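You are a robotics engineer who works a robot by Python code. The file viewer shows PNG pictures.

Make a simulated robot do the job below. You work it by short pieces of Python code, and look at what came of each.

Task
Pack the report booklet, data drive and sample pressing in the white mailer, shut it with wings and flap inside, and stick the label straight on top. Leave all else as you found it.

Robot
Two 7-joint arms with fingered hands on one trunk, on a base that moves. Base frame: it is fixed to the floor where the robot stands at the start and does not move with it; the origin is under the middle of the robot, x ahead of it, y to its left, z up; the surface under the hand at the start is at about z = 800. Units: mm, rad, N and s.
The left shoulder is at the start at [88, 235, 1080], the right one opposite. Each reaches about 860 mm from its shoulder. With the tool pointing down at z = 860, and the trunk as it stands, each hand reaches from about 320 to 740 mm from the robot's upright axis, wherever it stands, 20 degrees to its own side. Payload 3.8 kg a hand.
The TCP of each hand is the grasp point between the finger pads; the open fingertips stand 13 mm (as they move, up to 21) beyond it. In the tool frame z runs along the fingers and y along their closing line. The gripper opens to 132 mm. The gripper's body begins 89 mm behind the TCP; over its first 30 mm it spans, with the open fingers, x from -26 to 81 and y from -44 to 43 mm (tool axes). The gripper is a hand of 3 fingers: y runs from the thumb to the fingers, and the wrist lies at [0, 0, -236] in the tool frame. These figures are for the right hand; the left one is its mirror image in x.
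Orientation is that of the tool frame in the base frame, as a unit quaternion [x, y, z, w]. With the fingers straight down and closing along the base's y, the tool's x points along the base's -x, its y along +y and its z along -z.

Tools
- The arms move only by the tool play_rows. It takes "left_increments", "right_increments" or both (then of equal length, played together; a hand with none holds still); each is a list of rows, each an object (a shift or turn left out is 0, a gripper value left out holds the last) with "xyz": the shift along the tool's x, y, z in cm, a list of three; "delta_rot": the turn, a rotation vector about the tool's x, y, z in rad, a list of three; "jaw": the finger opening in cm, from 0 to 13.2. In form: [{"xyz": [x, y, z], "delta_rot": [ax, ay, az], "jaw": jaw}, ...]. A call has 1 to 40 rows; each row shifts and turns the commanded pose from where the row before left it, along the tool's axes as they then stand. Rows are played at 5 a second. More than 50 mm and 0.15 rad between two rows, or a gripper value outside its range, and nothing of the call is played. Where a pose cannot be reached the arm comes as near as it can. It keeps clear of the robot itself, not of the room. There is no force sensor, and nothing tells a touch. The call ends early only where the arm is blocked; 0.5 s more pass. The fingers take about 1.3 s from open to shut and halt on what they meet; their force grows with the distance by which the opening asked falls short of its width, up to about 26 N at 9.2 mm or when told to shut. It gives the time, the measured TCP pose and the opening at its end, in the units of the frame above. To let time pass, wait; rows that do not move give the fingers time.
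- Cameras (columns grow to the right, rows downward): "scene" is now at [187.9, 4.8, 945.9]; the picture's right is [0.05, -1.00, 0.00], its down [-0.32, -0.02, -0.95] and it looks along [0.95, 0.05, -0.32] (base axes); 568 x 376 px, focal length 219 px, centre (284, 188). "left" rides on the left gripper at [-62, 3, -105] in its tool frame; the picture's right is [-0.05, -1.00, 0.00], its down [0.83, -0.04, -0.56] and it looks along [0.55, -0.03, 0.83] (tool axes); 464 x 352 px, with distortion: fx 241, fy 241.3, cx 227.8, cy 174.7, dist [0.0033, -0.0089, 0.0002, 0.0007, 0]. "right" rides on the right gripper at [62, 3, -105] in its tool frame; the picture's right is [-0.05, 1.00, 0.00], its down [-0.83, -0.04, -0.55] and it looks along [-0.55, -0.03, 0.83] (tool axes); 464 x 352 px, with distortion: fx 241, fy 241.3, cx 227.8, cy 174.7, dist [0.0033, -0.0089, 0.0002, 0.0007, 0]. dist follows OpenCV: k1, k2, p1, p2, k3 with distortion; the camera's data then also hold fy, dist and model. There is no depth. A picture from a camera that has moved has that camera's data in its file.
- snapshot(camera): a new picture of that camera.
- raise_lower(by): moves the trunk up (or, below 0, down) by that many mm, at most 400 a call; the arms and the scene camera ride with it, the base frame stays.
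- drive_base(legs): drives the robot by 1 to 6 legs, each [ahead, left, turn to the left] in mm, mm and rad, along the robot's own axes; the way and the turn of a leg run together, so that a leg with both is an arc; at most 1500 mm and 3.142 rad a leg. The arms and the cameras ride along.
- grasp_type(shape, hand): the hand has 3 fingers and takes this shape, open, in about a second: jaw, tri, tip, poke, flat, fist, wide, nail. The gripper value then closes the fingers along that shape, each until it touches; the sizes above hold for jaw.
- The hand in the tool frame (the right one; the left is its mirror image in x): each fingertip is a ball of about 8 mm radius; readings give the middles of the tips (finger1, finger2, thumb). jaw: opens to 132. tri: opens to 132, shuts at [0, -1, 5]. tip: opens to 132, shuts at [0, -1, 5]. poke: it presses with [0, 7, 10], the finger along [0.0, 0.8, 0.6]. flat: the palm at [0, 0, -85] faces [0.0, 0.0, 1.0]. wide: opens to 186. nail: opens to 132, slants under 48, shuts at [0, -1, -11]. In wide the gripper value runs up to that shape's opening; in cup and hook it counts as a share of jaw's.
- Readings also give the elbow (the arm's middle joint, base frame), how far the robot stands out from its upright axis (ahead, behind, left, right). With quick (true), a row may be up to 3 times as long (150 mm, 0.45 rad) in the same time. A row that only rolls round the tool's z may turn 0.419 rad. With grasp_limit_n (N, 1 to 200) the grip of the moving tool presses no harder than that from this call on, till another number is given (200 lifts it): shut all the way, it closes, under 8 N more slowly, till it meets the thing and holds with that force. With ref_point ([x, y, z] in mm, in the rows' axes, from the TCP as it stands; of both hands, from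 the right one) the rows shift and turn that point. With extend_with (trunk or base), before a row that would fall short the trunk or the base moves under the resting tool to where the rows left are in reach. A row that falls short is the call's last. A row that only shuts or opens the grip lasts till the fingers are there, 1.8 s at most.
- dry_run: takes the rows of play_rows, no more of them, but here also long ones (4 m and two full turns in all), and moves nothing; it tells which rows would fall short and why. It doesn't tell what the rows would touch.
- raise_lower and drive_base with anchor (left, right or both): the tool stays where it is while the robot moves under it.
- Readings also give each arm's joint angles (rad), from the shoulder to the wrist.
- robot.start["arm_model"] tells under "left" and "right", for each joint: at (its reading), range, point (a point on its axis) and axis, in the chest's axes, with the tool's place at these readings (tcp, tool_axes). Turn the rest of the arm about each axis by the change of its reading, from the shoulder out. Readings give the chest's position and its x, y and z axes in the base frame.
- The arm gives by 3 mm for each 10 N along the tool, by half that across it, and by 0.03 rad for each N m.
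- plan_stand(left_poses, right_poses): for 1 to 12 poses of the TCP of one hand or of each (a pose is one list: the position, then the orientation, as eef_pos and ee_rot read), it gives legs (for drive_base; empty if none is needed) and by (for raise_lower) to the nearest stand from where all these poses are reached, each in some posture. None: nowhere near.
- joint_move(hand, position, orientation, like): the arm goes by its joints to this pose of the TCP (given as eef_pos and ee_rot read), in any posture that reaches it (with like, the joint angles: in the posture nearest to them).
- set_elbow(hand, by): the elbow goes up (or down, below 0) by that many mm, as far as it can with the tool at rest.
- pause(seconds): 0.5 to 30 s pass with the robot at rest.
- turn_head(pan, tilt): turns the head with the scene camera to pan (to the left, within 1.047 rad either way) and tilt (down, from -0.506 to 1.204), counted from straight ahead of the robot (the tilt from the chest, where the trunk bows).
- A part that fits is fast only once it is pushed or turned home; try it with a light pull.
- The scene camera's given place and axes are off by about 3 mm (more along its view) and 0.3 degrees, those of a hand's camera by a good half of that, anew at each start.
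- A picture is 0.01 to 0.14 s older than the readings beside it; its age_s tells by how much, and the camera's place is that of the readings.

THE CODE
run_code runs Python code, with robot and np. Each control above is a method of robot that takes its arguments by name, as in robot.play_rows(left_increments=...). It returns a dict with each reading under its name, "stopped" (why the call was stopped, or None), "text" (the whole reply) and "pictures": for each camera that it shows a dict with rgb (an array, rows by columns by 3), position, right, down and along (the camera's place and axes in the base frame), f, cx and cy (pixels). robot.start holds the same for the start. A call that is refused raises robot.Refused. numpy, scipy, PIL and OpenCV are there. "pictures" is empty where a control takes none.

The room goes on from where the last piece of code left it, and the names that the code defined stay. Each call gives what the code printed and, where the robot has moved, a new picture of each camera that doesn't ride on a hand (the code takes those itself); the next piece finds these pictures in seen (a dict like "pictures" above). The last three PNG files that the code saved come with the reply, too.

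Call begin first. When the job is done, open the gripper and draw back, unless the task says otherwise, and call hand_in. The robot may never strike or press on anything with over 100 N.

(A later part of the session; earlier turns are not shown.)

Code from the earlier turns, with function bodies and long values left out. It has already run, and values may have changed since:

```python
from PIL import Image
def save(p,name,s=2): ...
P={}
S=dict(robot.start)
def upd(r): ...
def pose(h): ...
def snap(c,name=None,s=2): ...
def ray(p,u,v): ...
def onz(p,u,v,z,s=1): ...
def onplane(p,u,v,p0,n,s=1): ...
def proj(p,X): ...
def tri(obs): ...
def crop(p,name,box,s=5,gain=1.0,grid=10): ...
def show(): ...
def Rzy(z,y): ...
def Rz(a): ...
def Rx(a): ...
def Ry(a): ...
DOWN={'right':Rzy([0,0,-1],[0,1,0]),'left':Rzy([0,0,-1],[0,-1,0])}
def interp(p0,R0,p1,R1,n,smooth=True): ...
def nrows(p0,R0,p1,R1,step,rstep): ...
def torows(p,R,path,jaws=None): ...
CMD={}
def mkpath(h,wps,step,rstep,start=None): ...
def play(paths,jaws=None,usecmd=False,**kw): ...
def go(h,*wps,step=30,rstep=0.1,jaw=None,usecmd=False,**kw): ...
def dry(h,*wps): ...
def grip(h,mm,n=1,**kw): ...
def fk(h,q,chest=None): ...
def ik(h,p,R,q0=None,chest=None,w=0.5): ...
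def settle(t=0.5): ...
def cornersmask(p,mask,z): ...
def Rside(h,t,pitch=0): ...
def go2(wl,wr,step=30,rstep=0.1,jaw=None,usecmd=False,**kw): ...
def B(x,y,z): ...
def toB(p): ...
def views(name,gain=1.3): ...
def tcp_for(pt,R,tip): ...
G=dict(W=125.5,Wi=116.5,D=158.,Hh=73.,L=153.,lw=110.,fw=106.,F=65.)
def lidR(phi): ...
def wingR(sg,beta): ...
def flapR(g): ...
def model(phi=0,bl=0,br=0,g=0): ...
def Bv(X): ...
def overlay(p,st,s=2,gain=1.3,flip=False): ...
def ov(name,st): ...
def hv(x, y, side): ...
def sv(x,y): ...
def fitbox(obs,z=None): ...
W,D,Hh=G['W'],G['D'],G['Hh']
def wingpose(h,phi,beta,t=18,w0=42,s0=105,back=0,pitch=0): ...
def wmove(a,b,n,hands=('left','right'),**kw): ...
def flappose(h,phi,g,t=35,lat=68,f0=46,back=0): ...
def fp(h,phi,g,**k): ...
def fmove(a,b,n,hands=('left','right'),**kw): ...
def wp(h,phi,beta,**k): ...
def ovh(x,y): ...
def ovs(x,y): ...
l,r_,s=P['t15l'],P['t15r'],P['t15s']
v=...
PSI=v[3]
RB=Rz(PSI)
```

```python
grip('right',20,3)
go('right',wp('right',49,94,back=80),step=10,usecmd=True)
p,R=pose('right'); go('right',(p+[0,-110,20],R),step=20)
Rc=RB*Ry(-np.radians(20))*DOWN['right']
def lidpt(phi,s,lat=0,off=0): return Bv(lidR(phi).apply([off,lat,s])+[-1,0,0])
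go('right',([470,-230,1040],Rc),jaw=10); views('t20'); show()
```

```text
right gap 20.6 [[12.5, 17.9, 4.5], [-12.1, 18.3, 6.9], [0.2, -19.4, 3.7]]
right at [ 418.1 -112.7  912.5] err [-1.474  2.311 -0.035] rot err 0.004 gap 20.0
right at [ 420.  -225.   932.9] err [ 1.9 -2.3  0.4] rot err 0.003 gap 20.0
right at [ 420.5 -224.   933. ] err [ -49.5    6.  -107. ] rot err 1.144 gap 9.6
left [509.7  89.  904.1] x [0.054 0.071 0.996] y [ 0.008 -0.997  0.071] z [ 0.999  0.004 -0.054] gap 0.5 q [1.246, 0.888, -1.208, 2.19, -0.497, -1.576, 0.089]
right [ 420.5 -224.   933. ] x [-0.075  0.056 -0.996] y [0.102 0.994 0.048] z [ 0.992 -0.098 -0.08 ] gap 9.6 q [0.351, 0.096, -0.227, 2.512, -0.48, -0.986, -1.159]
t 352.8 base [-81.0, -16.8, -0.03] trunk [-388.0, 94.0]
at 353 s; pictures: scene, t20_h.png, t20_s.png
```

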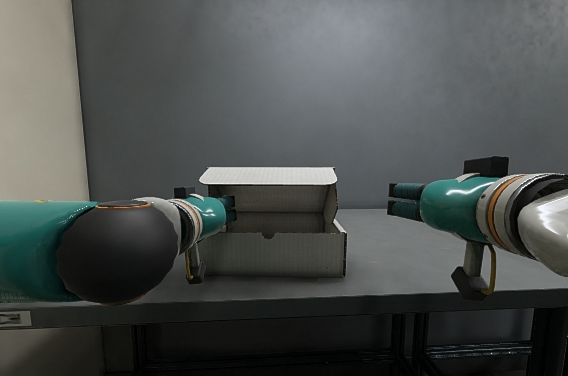

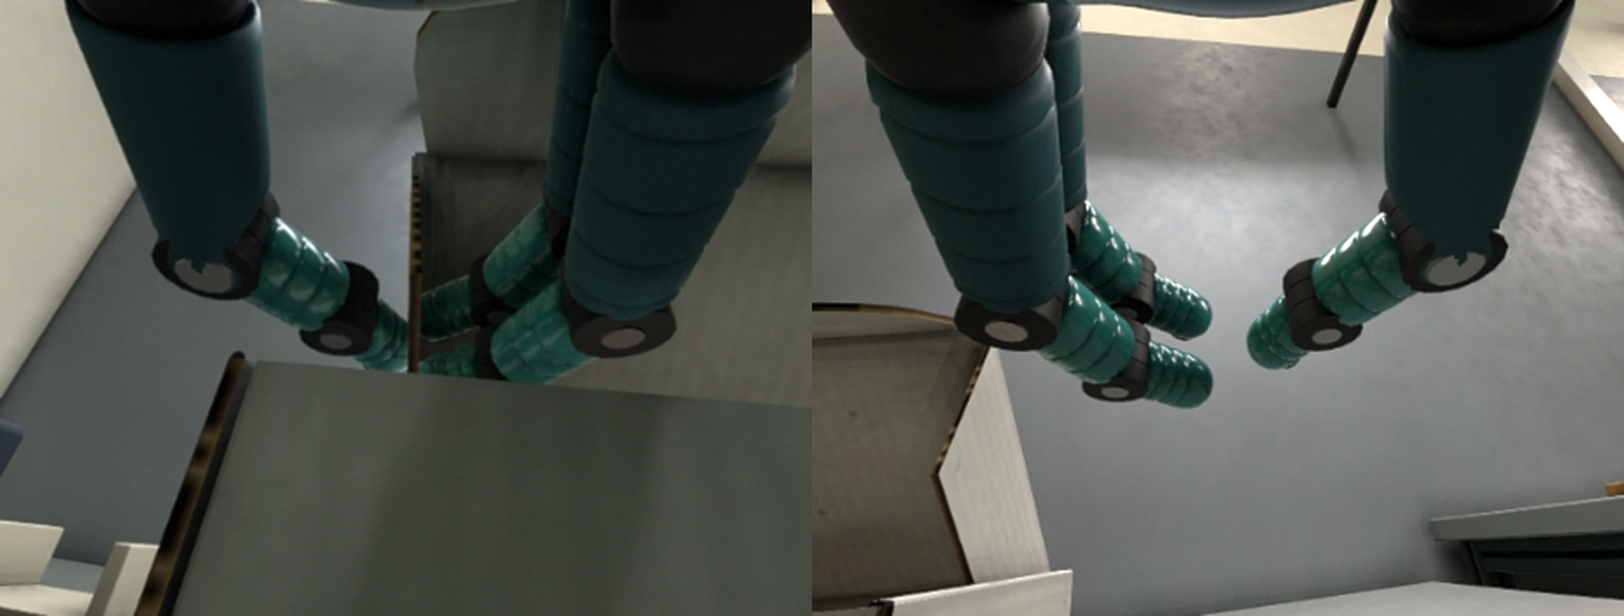

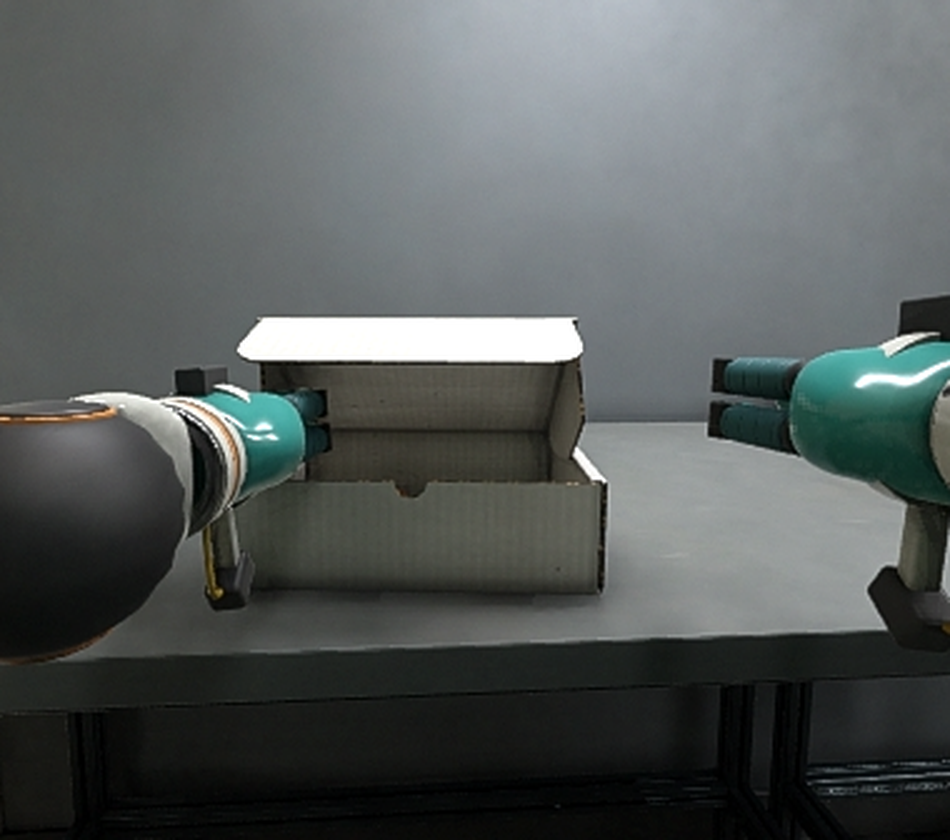

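```python
p,R=pose('right')
wps=[([540,-245,980],R),([560,-245,1040],RB*Ry(-np.radians(50))*DOWN['right']),([530,-200,1040],Rc)]
dry('right',*wps)
r=go('right',*wps,step=25); print(r['text'][:300]); show(); print(S['right_elbow'])
```

```text
every row is in reach
right fingertips at the last pose, as now bent (base frame): [[521.0, -186.0, 1030.0], [544.0, -187.0, 1038.0], [530.0, -214.0, 1036.0]]
right at [ 530.7 -199.2 1038.1] err [ 0.7  0.8 -1.9] rot err 0.004 gap 9.1
time_s: 357.2
left_eef_pos: [509.6, 89.2, 904.0]
left_ee_rot: [0.726, 0.027, 0.687, 0.024]
left_finger_gap: 0.3
left_shape: jaw
left_fingertips: [[-11.8, 6.8, 5.2], [11.8, 5.9, 5.6], [-0.2, -8.3, 4.0]]
left_joint angles: [1.246, 0.888, -1.208, 2.189, -0.499, -1.576, 0.089]
left_elbow: [247.5, 385.2,
left [509.6  89.2 904. ] x [0.055 0.072 0.996] y [ 0.006 -0.997  0.072] z [ 0.998  0.002 -0.055] gap 0.3 q [1.246, 0.888, -1.208, 2.189, -0.499, -1.576, 0.089]
right [ 530.7 -199.2 1038.1] x [-0.94   0.048 -0.339] y [0.051 0.999 0.001] z [ 0.338 -0.016 -0.941] gap 9.1 q [1.772, 0.833, -0.562, 1.55, 1.127, -2.011, -0.689]
t 357.2 base [-81.0, -16.9, -0.03] trunk [-388.0, 94.0]
[294.8, -382.1, 1083.7]
at 357 s; pictures: scene
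```

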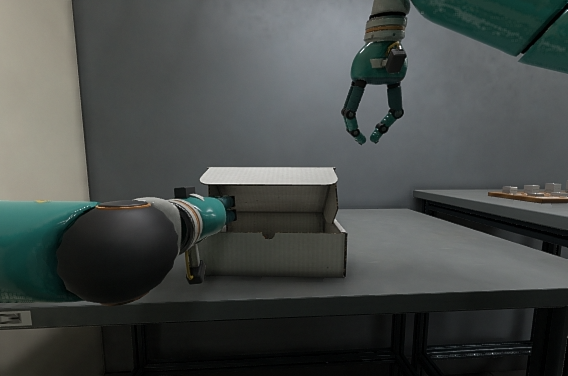

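```python
Rc=RB*Ry(-np.radians(15))*DOWN['right']
ftip=np.array([12,12,4.5])
go('right',(tcp_for(lidpt(49,128,-45,45),Rc,ftip),Rc),step=20)
go('right',(tcp_for(lidpt(49,128,-45,13),Rc,ftip),Rc),step=6); views('t21')
grip('left',20,3)
go('left',wp('left',49,94,back=80),step=10,usecmd=True); settle(); views('t22')
```

```text
right at [ 552.7  -76.6 1000.7] err [-0.964 -1.465  1.269] rot err 0.009 gap 9.1
right at [533.1 -74.5 976.7] err [ 0.4   -0.471  1.419] rot err 0.006 gap 9.1
left gap 20.7 [[-11.5, 18.7, 5.1], [12.1, 18.7, 5.1], [0.6, -19.4, 4.2]]
left at [430.3  90.2 909.1] err [-0.219 -2.27  -3.435] rot err 0.002 gap 20.4
at 365 s; pictures: scene, t21_s.png, t22_h.png, t22_s.png
```

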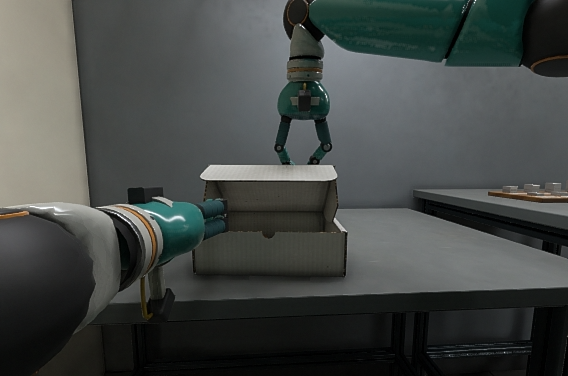

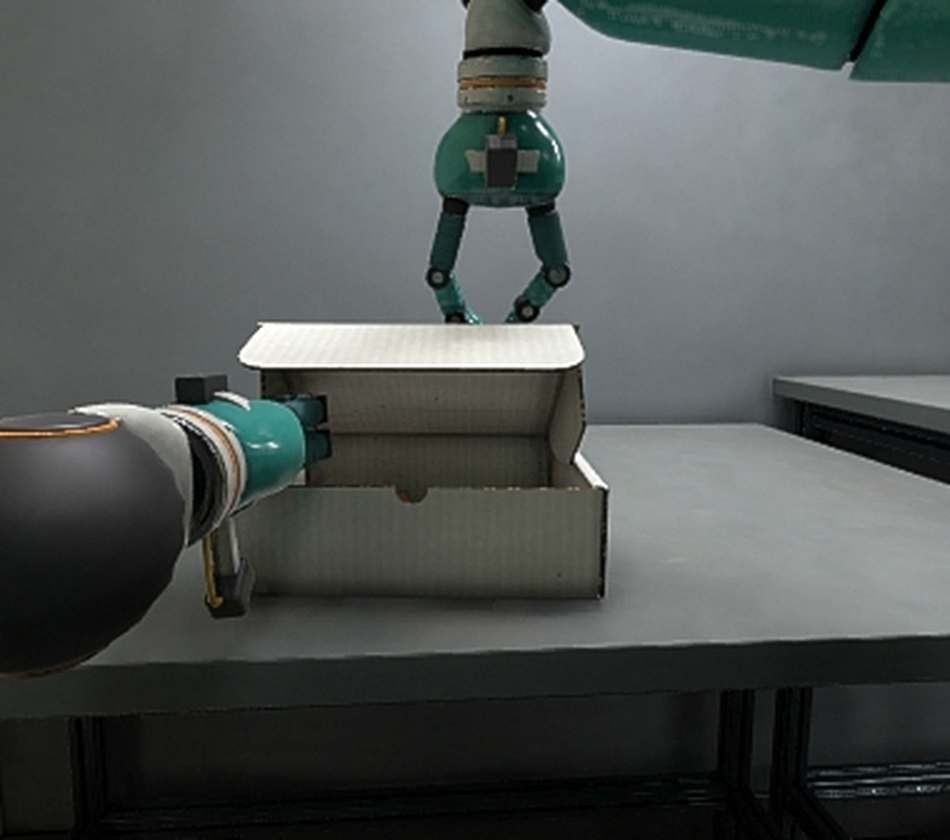

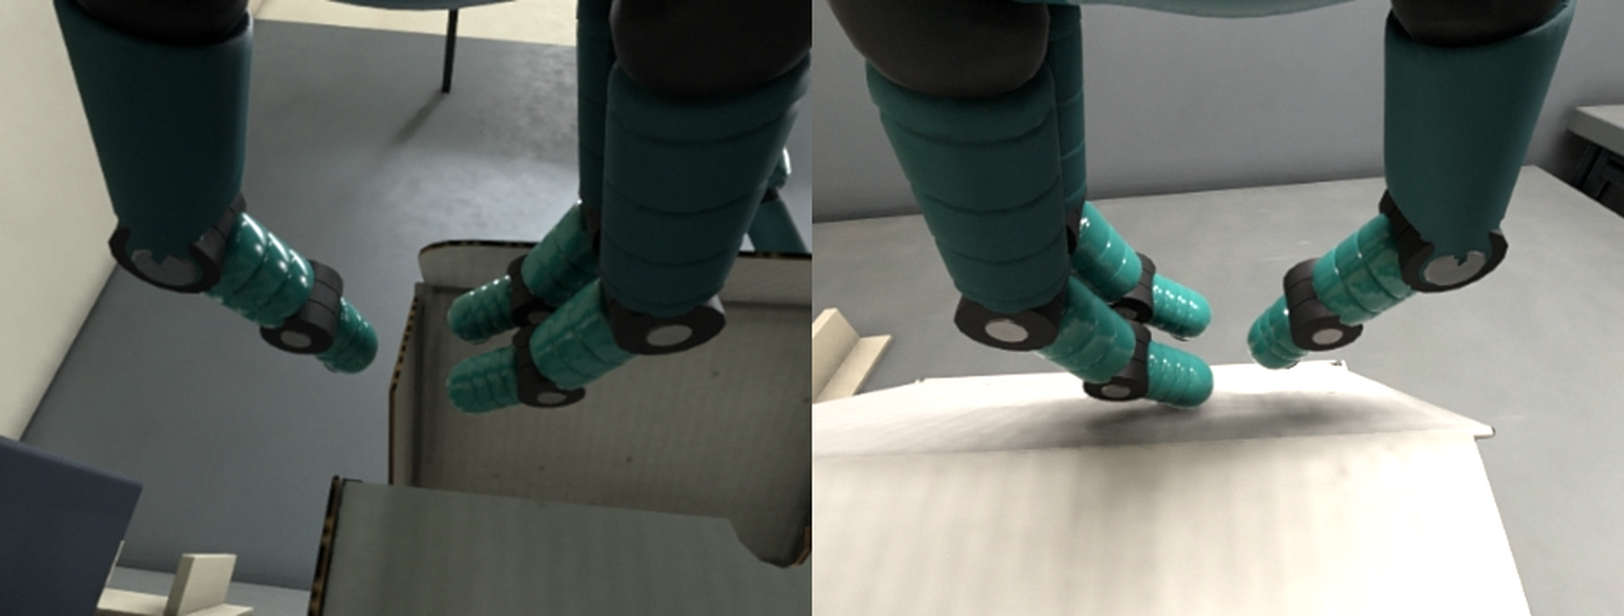

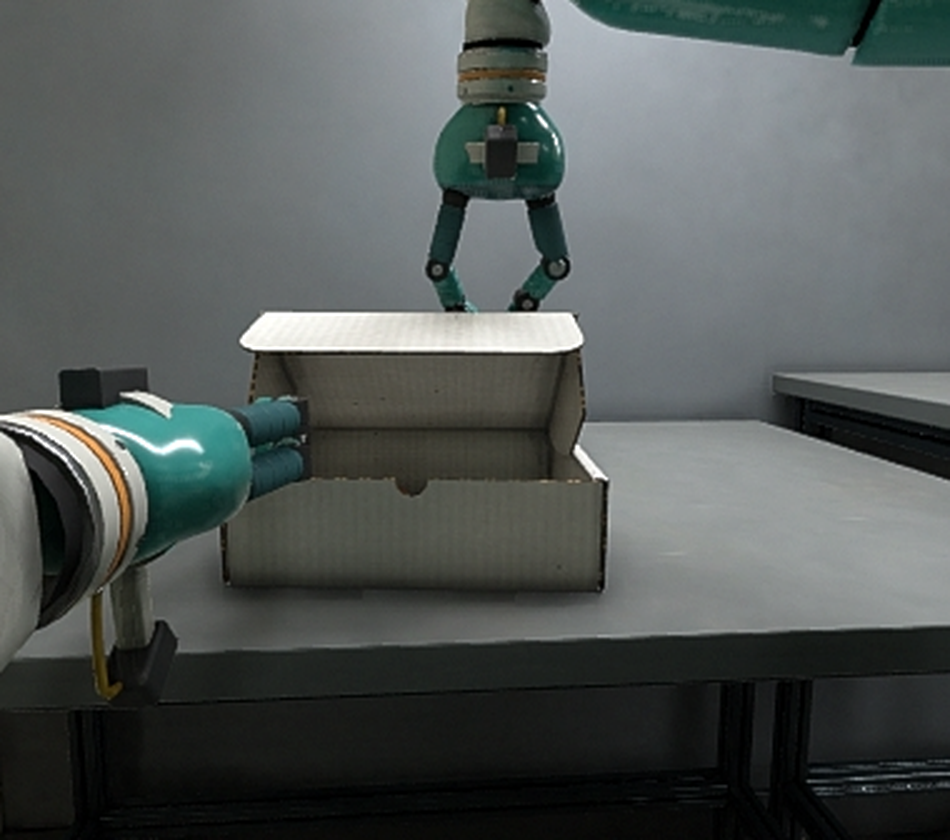

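```python
p,R=pose('left')
wps=[([432,155,915],R),([520,175,990],R),([540,200,1010],RB*Ry(-np.radians(45))*DOWN['left']),([520,200,1000],Rz(-0.9)*Ry(-np.radians(30))*DOWN['left']),([510,185,960],Rside('left',45))]
dry('left',*wps)
r=go('left',*wps[:2],step=20); r=go('left',*wps[2:],step=20,jaw=110); settle(); views('t23'); show(); print(S['left_elbow'])
```

```text
every row is in reach
left fingertips at the last pose, as now bent (base frame): [[493.0, 191.0, 951.0], [492.0, 174.0, 968.0], [529.0, 182.0, 960.0]]
left at [521.2 174.1 995.3] err [ 1.2 -0.9  5.3] rot err 0.006 gap 20.4
left at [508.9 187.6 958.8] err [-1.1  2.6 -1.2] rot err 0.004 gap 108.7
left [508.8 187.7 958.7] x [-0.031 -0.708  0.706] y [-0.999  0.044  0.   ] z [-0.031 -0.705 -0.708] gap 108.7 q [1.316, 1.044, -0.29, 1.339, 1.857, -1.684, -2.606]
right [533.  -74.4 977.1] x [-0.965  0.054 -0.258] y [0.054 0.999 0.007] z [ 0.258 -0.007 -0.966] gap 9.1 q [1.965, 0.668, -0.99, 1.377, 1.309, -1.758, -0.469]
t 373.2 base [-80.9, -16.9, -0.03] trunk [-388.0, 94.0]
[248.1, 423.8, 1009.9]
at 373 s; pictures: scene, t23_h.png, t23_s.png
```

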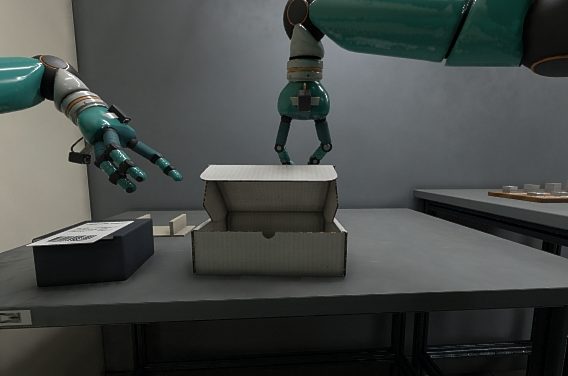

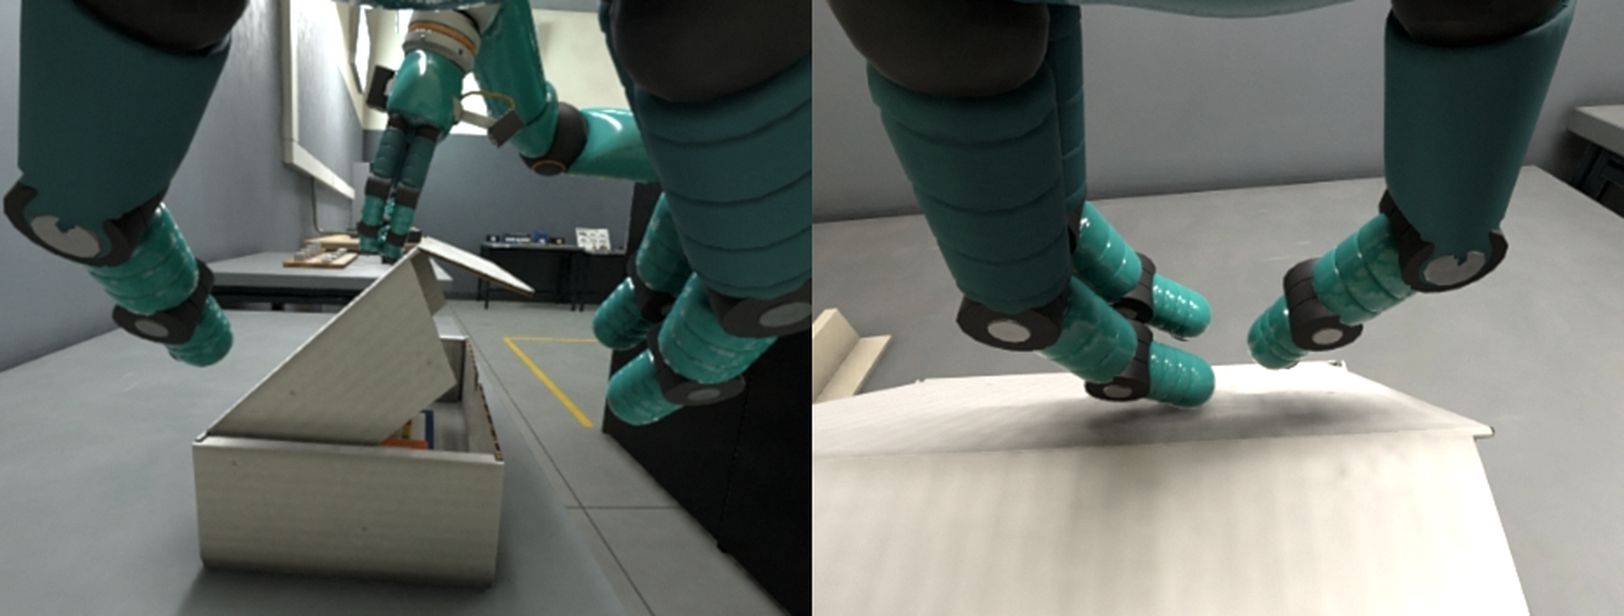

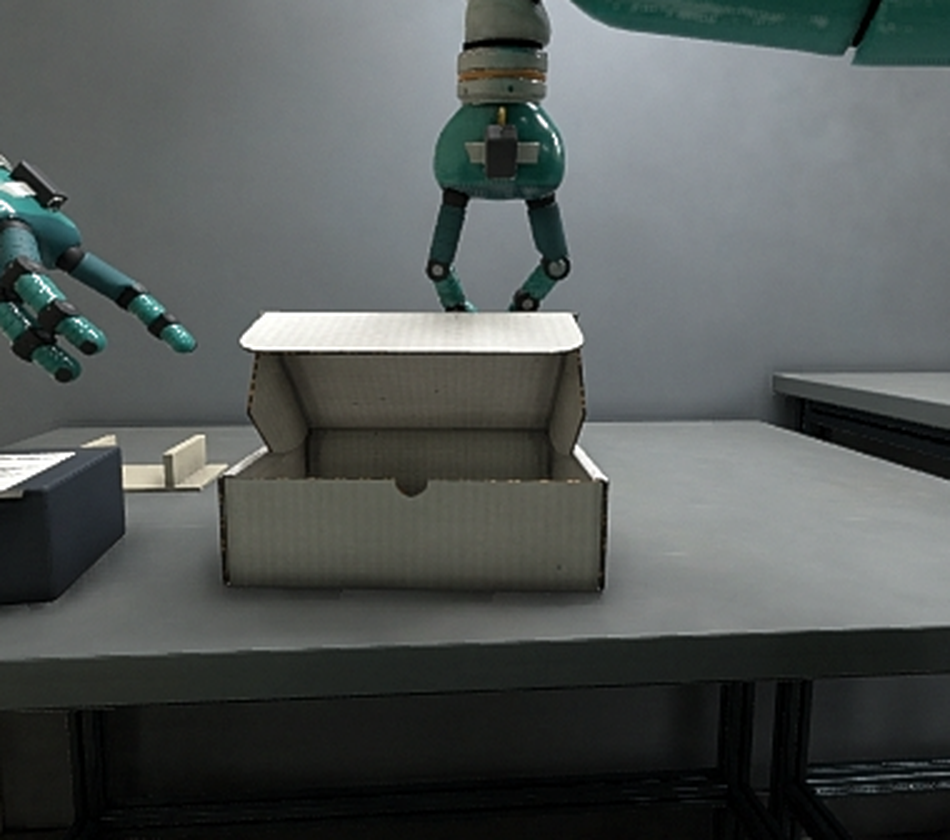

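```python
def lidpush(a,b,n,s=128,lat=-45,off=11.5,**kw): return play({'right':[(tcp_for(lidpt(a+(b-a)*i/n,s,lat,off),Rc,ftip),Rc) for i in range(1,n+1)]},**kw)
lidpush(48,58,6); settle(); pa=snap('left')
lidpush(58,46,6); settle(1); pb=snap('left')
m=Image.new('RGB',(1856,704)); m.paste(overlay(pa,(58,86,86,66),flip=True),(0,0)); m.paste(overlay(pb,(48,86,86,66),flip=True),(928,0)); m.save('a.png')
```

```text
right at [519.7 -71.2 958.3] err [ 1.362  2.071 -0.776] rot err 0.002 gap 9.6
right at [537.2 -74.7 976.5] err [ 0.519 -0.461 -2.183] rot err 0.006 gap 9.0
at 378 s; pictures: scene, a.png
```

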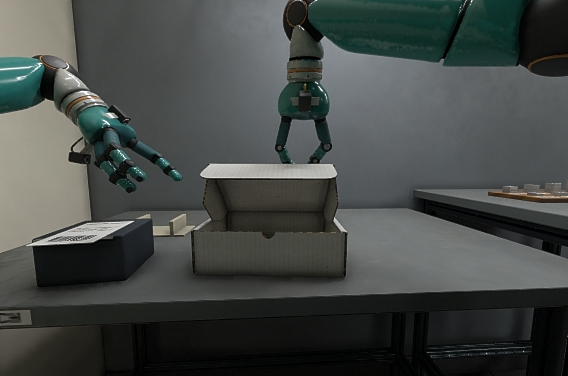

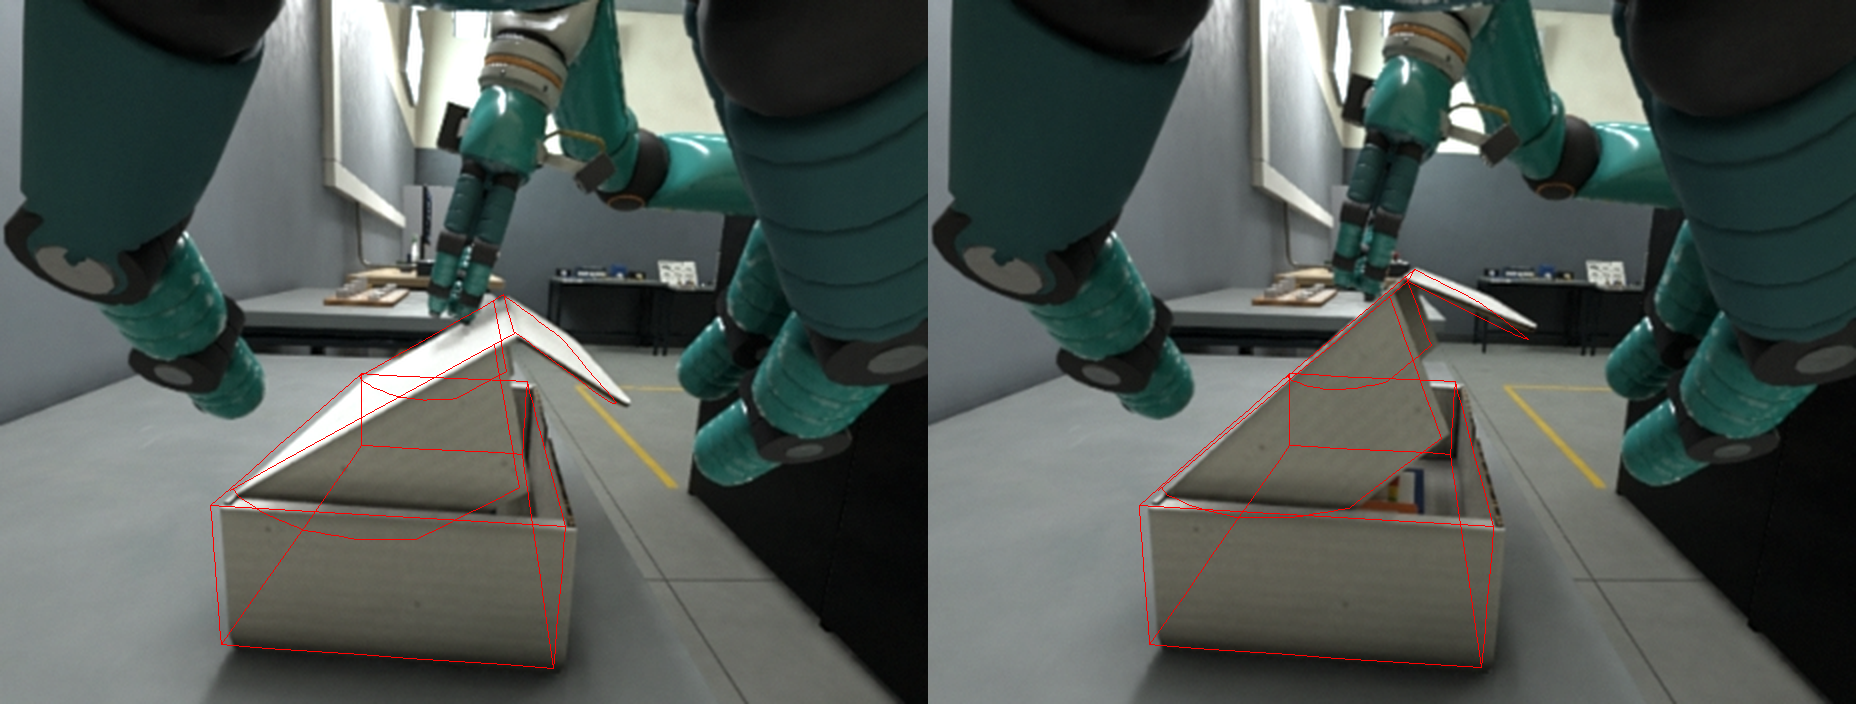

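```python
s=snap('scene'); 
obs=[(pa,ovh(220,506),(1,W,0),1),(pa,ovh(576,526),(-D,W,0),1),(pa,ovh(565,667),(-D,W,-Hh),1),(pa,ovh(229,647),(1,W,-Hh),1),(s,(192.3,231.3),(-D,W,0),1),(s,(347,232),(-D,-W,0),1)]
v=fitbox(obs); H0=v[:3]; PSI=v[3]; RB=Rz(PSI)
for im,cr,tp in((pa,(516,334),(630,404)),(pb,(480,280),(607,327))):
    c=toB(onplane(im,*ovh(*cr),B(0,111,0),RB.apply([0,1,0]))); t=toB(onplane(im,*ovh(*tp),B(0,92,0),RB.apply([0,1,0])))
    th=np.degrees(np.arctan2(c[2],-c[0])); print(c,t,'L',np.hypot(c[0],c[2]),'theta',th,'F',np.hypot(*(t-c)[[0,2]]),'gamma',th-np.degrees(np.arctan2((t-c)[2],-(t-c)[0])))
G['L']=152.
def human(h,th,g,lat,sT=120,f=44,offT=9.7,offF=9.7):
    gr=np.radians(g); L=G['L']
    T=lidpt(90-th,sT,lat,offT); Fb=lidpt(90-th,L+f*np.cos(gr)+offF*np.sin(gr),lat,-(f*np.sin(gr)-offF*np.cos(gr)))
    y=Fb-T; d=np.linalg.norm(y); y/=d; Y=RB.apply([0,1,0]); z=np.cross(y,Y); z*=np.sign(-z[2])
    R=Rzy(z,y); return (T+Fb)/2-R.apply([0,-0.6,4.6]),R,d-16.5
q=None
for th,g in((40,60),(33,60),(30,90),(28,108),(21.5,106)):
    p,R,j=human('left',th,g,30); q,e,er=ik('left',p,R,q); pts=fk('left',q)[2]; print(th,g,p,R.as_matrix()[:,2],round(j,1),q,round(e,1),pts[3].round(),pts[5].round())
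```

```text
[610.78  -18.419 875.746  -0.042] [ 1.1  0.2 -0.8  0.6  0.1 -0.3  0.4  0.1 -0.8  1.1  2.   0.7  0.5]
[-127.466  111.      80.336] [-185.515   92.      45.661] L 150.66996796225828 theta 32.22152864758593 F 67.6168522618163 gamma 63.073254803664334
[-110.796  111.     102.832] [-170.949   92.      82.538] L 151.16261875396546 theta 42.865152664377675 F 63.48391961081369 gamma 61.5081552340241
40 60 [487.604  16.823 968.55 ] [-0.095  0.004 -0.995] 59.3 [ 1.93   0.609 -0.887  1.211  1.499 -1.987 -2.13 ] 0.0 [ 339.  239. 1102.] [ 510.   16. 1204.]
33 60 [477.225  17.262 952.801] [ 0.027 -0.001 -1.   ] 59.3 [ 1.863  0.671 -0.885  1.441  1.437 -1.921 -2.017] 0.0 [ 336.  264. 1087.] [ 471.   18. 1189.]
30 90 [478.323  17.216 935.352] [ 0.377 -0.016 -0.926] 51.5 [ 1.767  0.761 -0.921  1.827  1.145 -1.796 -1.832] 0.0 [ 327.  300. 1065.] [ 389.   21. 1154.]
28 108 [481.627  17.076 926.47 ] [ 0.575 -0.024 -0.818] 44.6 [ 1.717  0.792 -0.986  2.006  0.901 -1.749 -1.725] 0.0 [ 322.  313. 1052.] [ 346.   23. 1120.]
21.5 106 [476.037  17.313 911.784] [ 0.647 -0.027 -0.762] 45.5 [ 1.676  0.797 -1.039  2.089  0.765 -1.74  -1.66 ] 0.0 [ 318.  318. 1039.] [ 323.   24. 1092.]
at 378 s; pictures: none, as the robot has not moved
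```

```python
G['L']=151.5
play({'right':[(tcp_for(lidpt(46+6*i/8,128-8*i/8,-45-30*i/8,11.5),Rc,ftip),Rc) for i in range(1,9)]})
p,R,j=human('left',38,62,30,offT=11,offF=13); print(j)
wps=[([500,170,1020],Rside('left',20)),(p+[0,40,45],R),(p+[0,0,25],R)]
dry('left',*wps,(p,R))
go('left',*wps,step=20,jaw=j); go('left',(p,R),step=6); settle(); views('t24'); show()
```

```text
right at [ 528.8 -101.9  969.9] err [-0.185  0.242  3.76 ] rot err 0.001 gap 9.1
60.721652750537615
every row is in reach
left fingertips at the last pose, as now bent (base frame): [[422.0, 31.0, 963.0], [421.0, 7.0, 963.0], [548.0, 13.0, 956.0]]
left at [485.7  15.1 988.8] err [ 1.183 -1.854 -1.474] rot err 0.002 gap 60.2
left at [484.4  16.8 965.6] err [-0.117 -0.154  0.326] rot err 0.002 gap 60.2
left [484.3  16.8 965.4] x [-0.041 -0.999  0.001] y [-0.997  0.041  0.062] z [-0.062  0.001 -0.998] gap 60.5 q [2.121, 0.735, -1.271, 1.29, 1.78, -1.737, -2.105]
right [ 528.1 -101.8  968.6] x [-0.965  0.051 -0.258] y [ 0.053  0.999 -0.001] z [ 0.258 -0.015 -0.966] gap 9.3 q [1.927, 0.742, -0.97, 1.456, 1.311, -1.768, -0.476]
t 384.9 base [-81.0, -16.9, -0.03] trunk [-388.0, 94.0]
at 385 s; pictures: scene, t24_h.png, t24_s.png
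```

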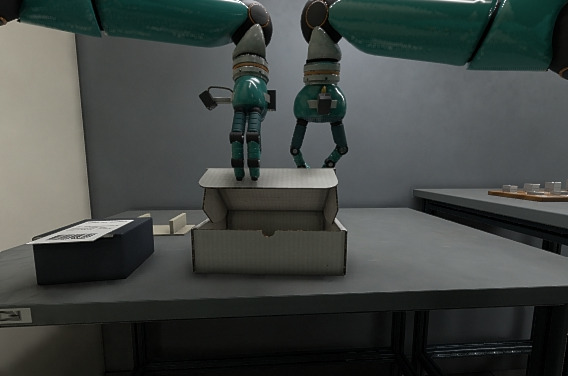

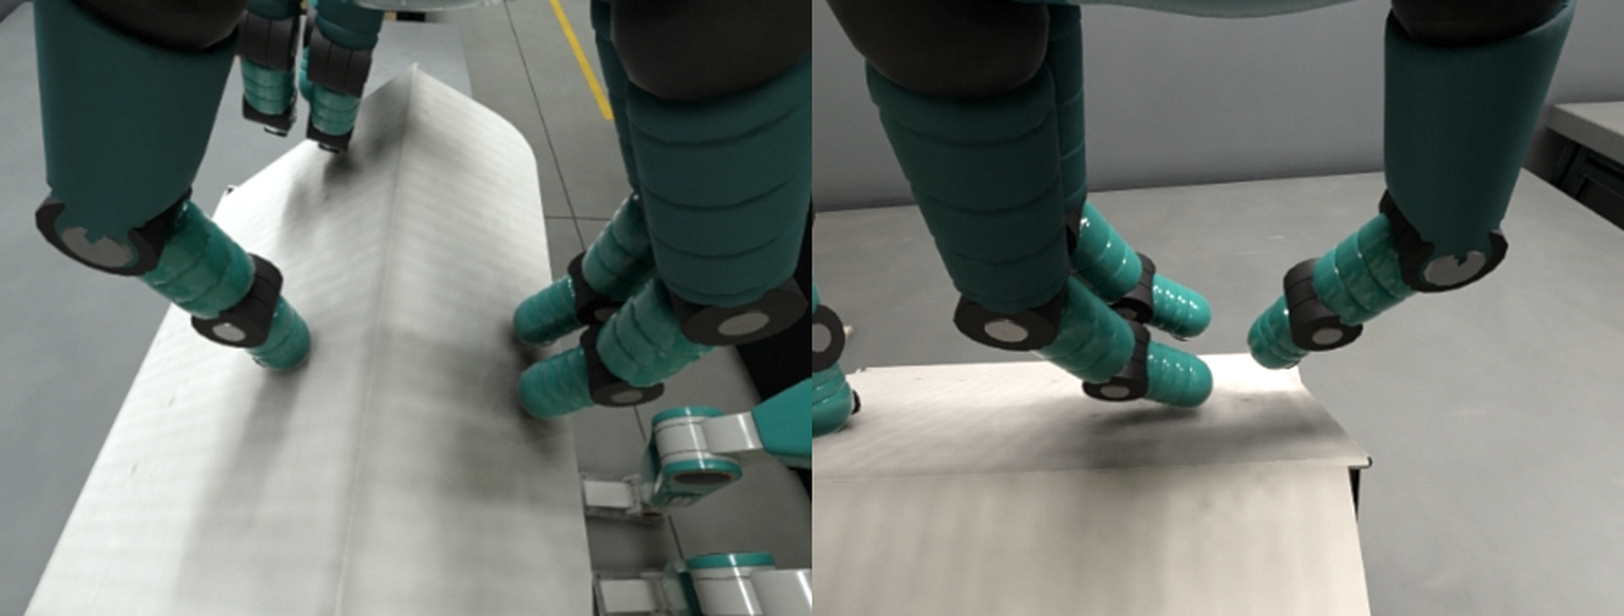

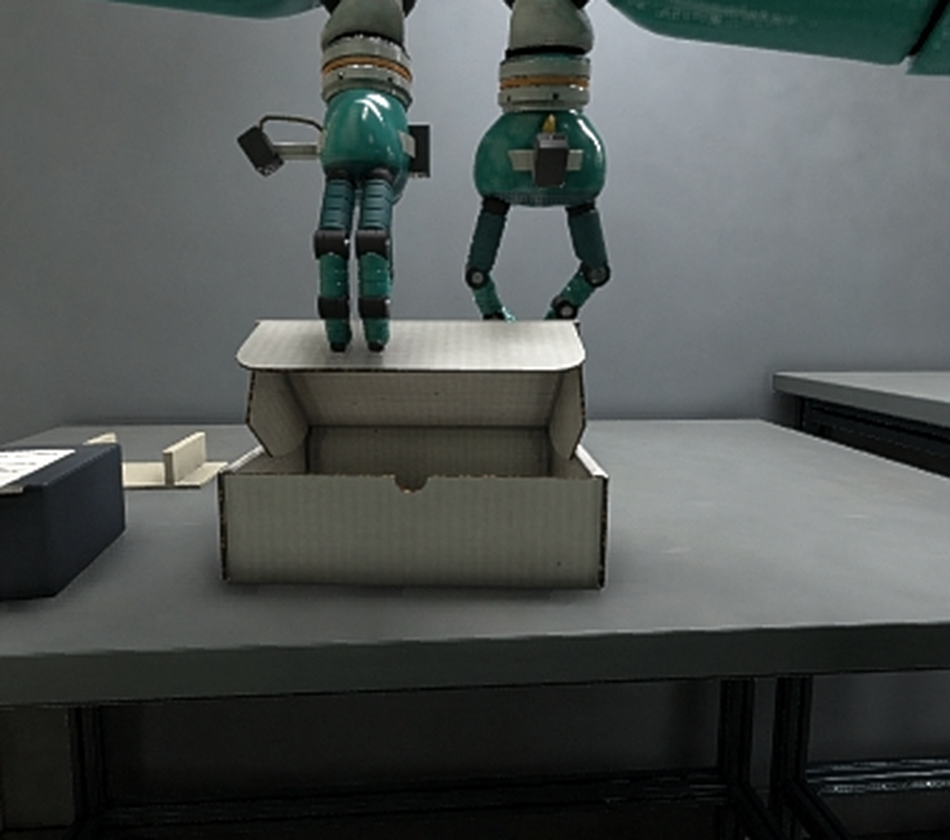

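```python
def hmove(a,b,n,lat=30,**k):
    ps=[human('left',a[0]+(b[0]-a[0])*i/n,a[1]+(b[1]-a[1])*i/n,lat,**k) for i in range(1,n+1)]
    return play({'left':[(p,R) for p,R,j in ps]},{'left':[j for p,R,j in ps]})
p,R,j=human('left',35,62,30); go('left',(p,R),step=4)
p,R=pose('right')
wps=[(p+[10,-20,35],R),([520,-230,1010],RB*DOWN['right']),([490,-240,970],Rside('right',25)),([455,-225,915],Rside('right',55))]
dry('right',*wps); go('right',*wps,step=20,jaw=None); grip('right',132); settle(); views('t25'); ov('t25',(55,86,86,62)); print(S['right_elbow'])
```

```text
left at [479.9  17.6 957.9] err [-0.371  0.467  1.395] rot err 0.006 gap 61.3
every row is in reach
right fingertips at the last pose, as now bent (base frame): [[441.0, -228.0, 902.0], [442.0, -213.0, 921.0], [469.0, -223.0, 912.0]]
right at [ 456.9 -225.9  914.5] err [ 1.9 -0.9 -0.5] rot err 0.002 gap 9.3
right gap 132.0 [[11.7, 74.2, 5.1], [-11.4, 75.4, 6.1], [0.1, -75.4, 4.3]]
[167.7, -522.9, 1022.6]
at 395 s; pictures: scene, t25_s.png, ov_h.png, ov_s.png
```

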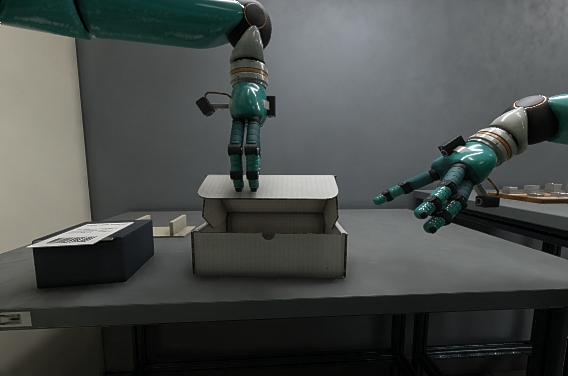

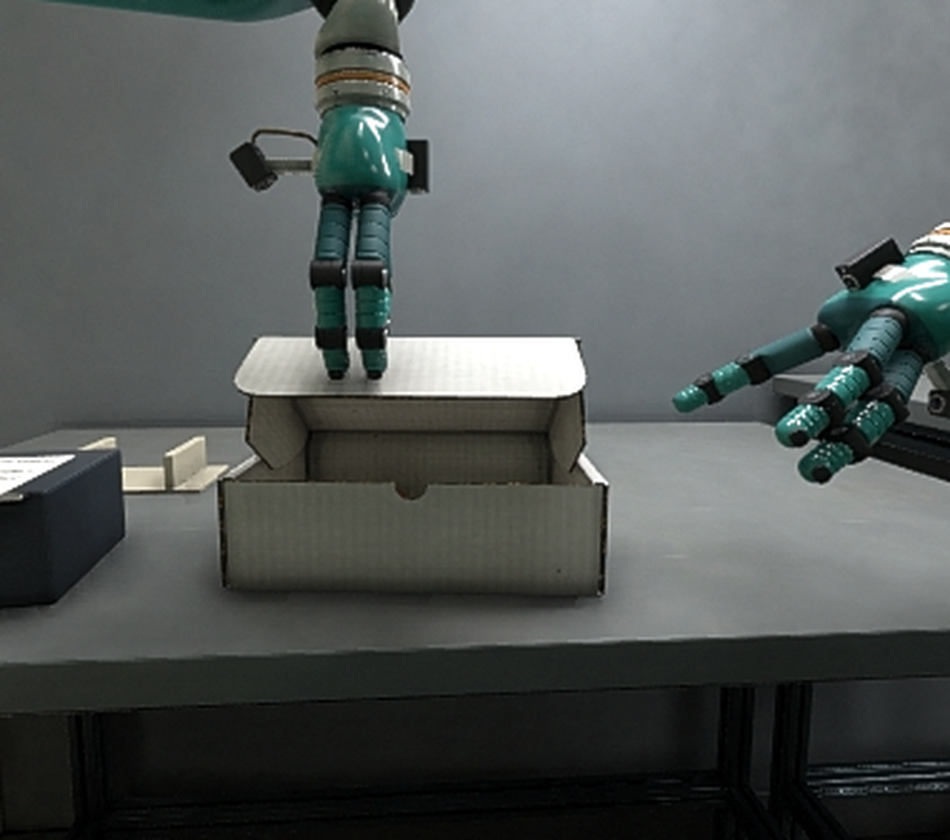

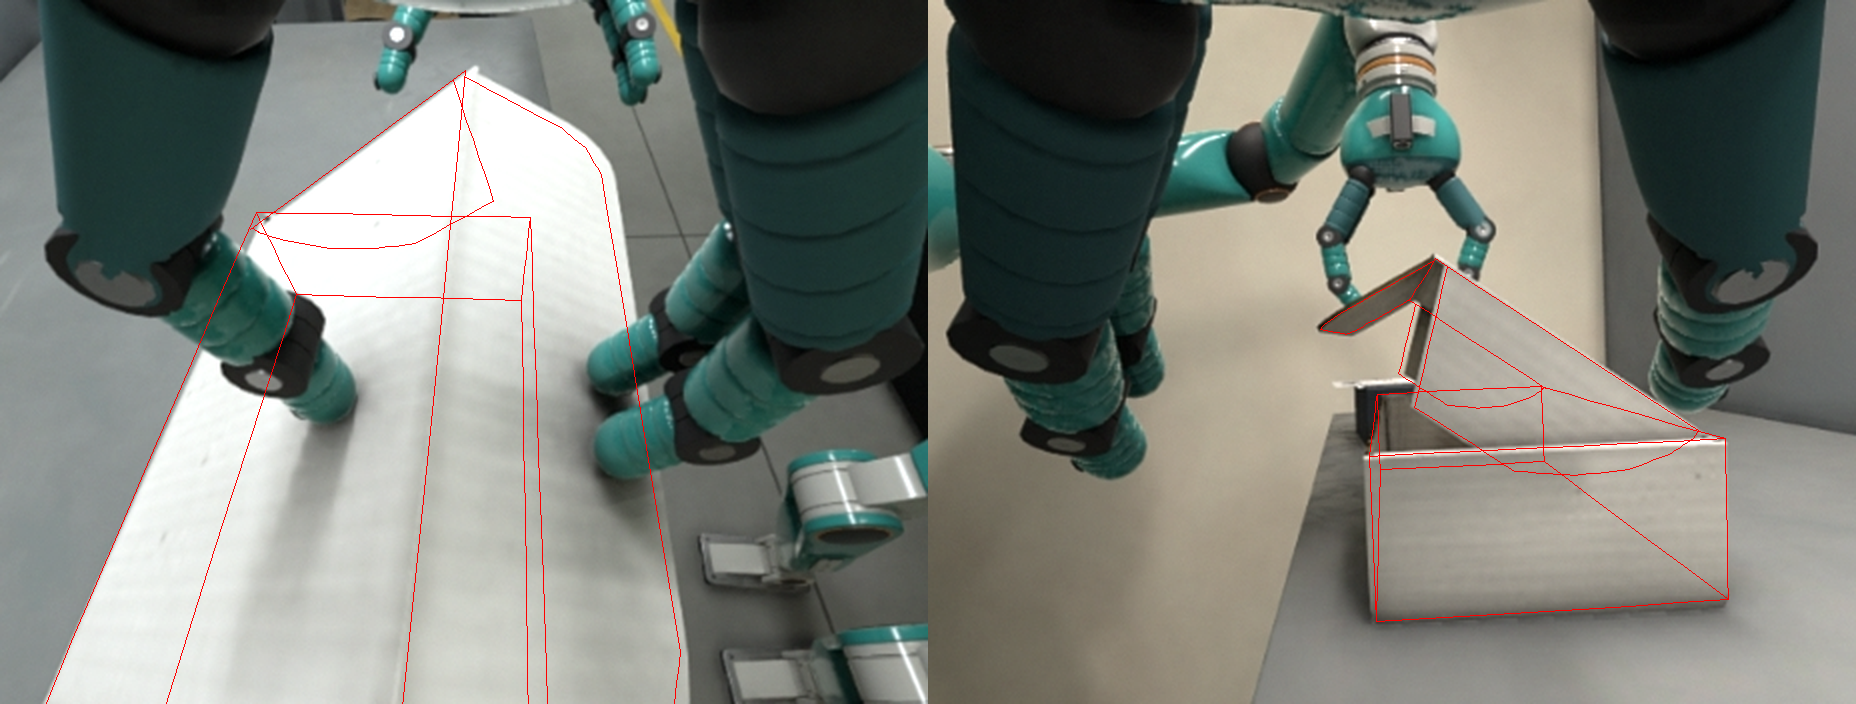

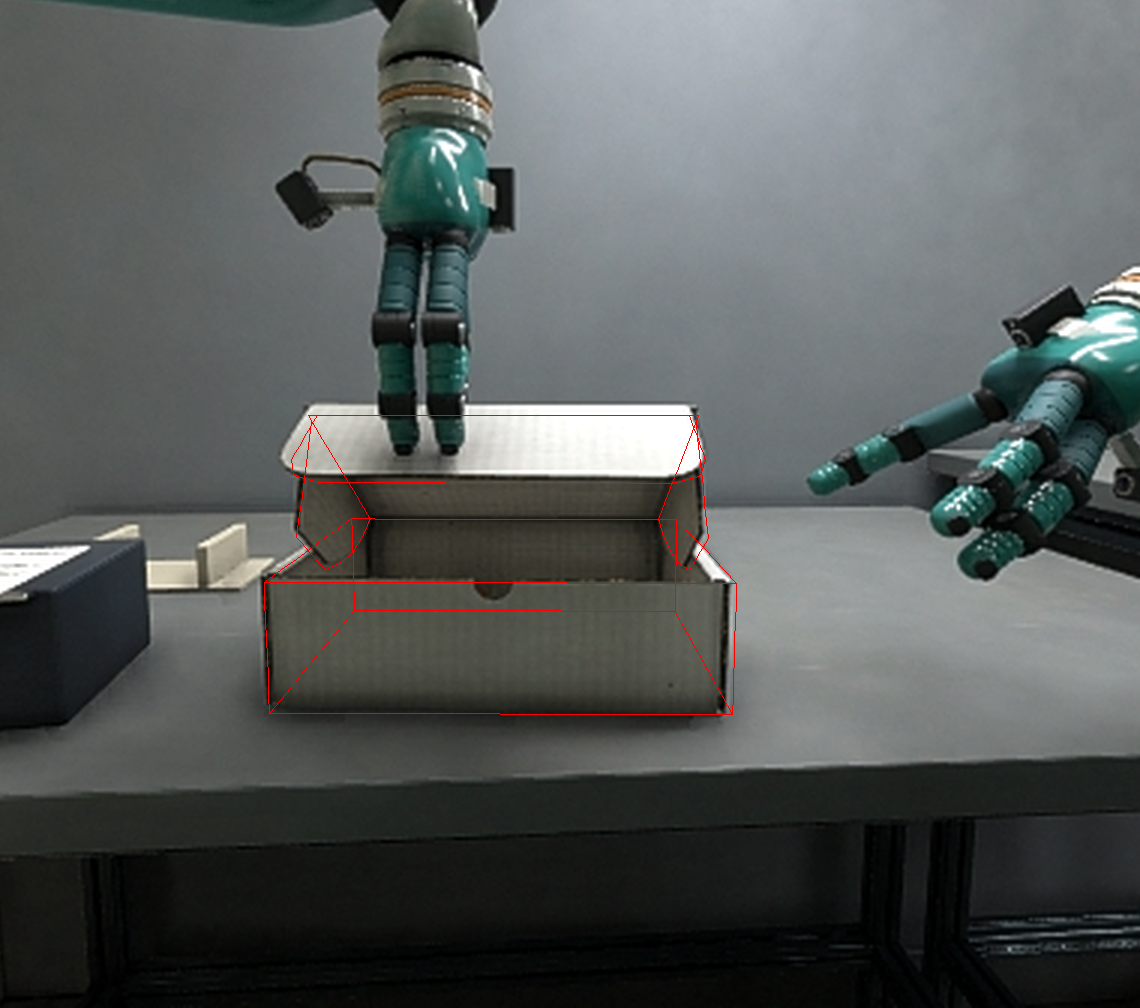

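```python
def side(name,sts=None):
    p=snap('right'); P[name]=p
    a=p['rgb'][::-1,::-1][60:330,140:430]
    return Image.fromarray(np.clip(a*1.2,0,255).astype(np.uint8)).resize((870,810),Image.BICUBIC)
def pair(a,b,name='a.png'):
    m=Image.new('RGB',(a.width+b.width,a.height)); m.paste(a,(0,0)); m.paste(b,(a.width,0)); m.save(name)
hmove((35,62),(32,90),10); settle(); a=side('u1'); print(S['left_fingertips'])
hmove((32,90),(30,107),8); settle(); b=side('u2'); print(S['left_fingertips'],CMD['left'][0]); pair(a,b)
```

```text
left at [477.6  17.7 939.6] err [-3.07   0.584 -0.207] rot err 0.001 gap 51.7
[[-12.5, 33.4, 5.2], [11.5, 33.9, 5.8], [0.1, -34.4, 3.9]]
left at [483.   17.4 930.2] err [-0.348  0.397 -0.811] rot err 0.006 gap 45.7
[[-11.8, 31.1, 5.2], [11.8, 31.4, 5.2], [-0.5, -32.2, 4.2]] [483.348  17.003 931.011]
at 400 s; pictures: scene, a.png
```

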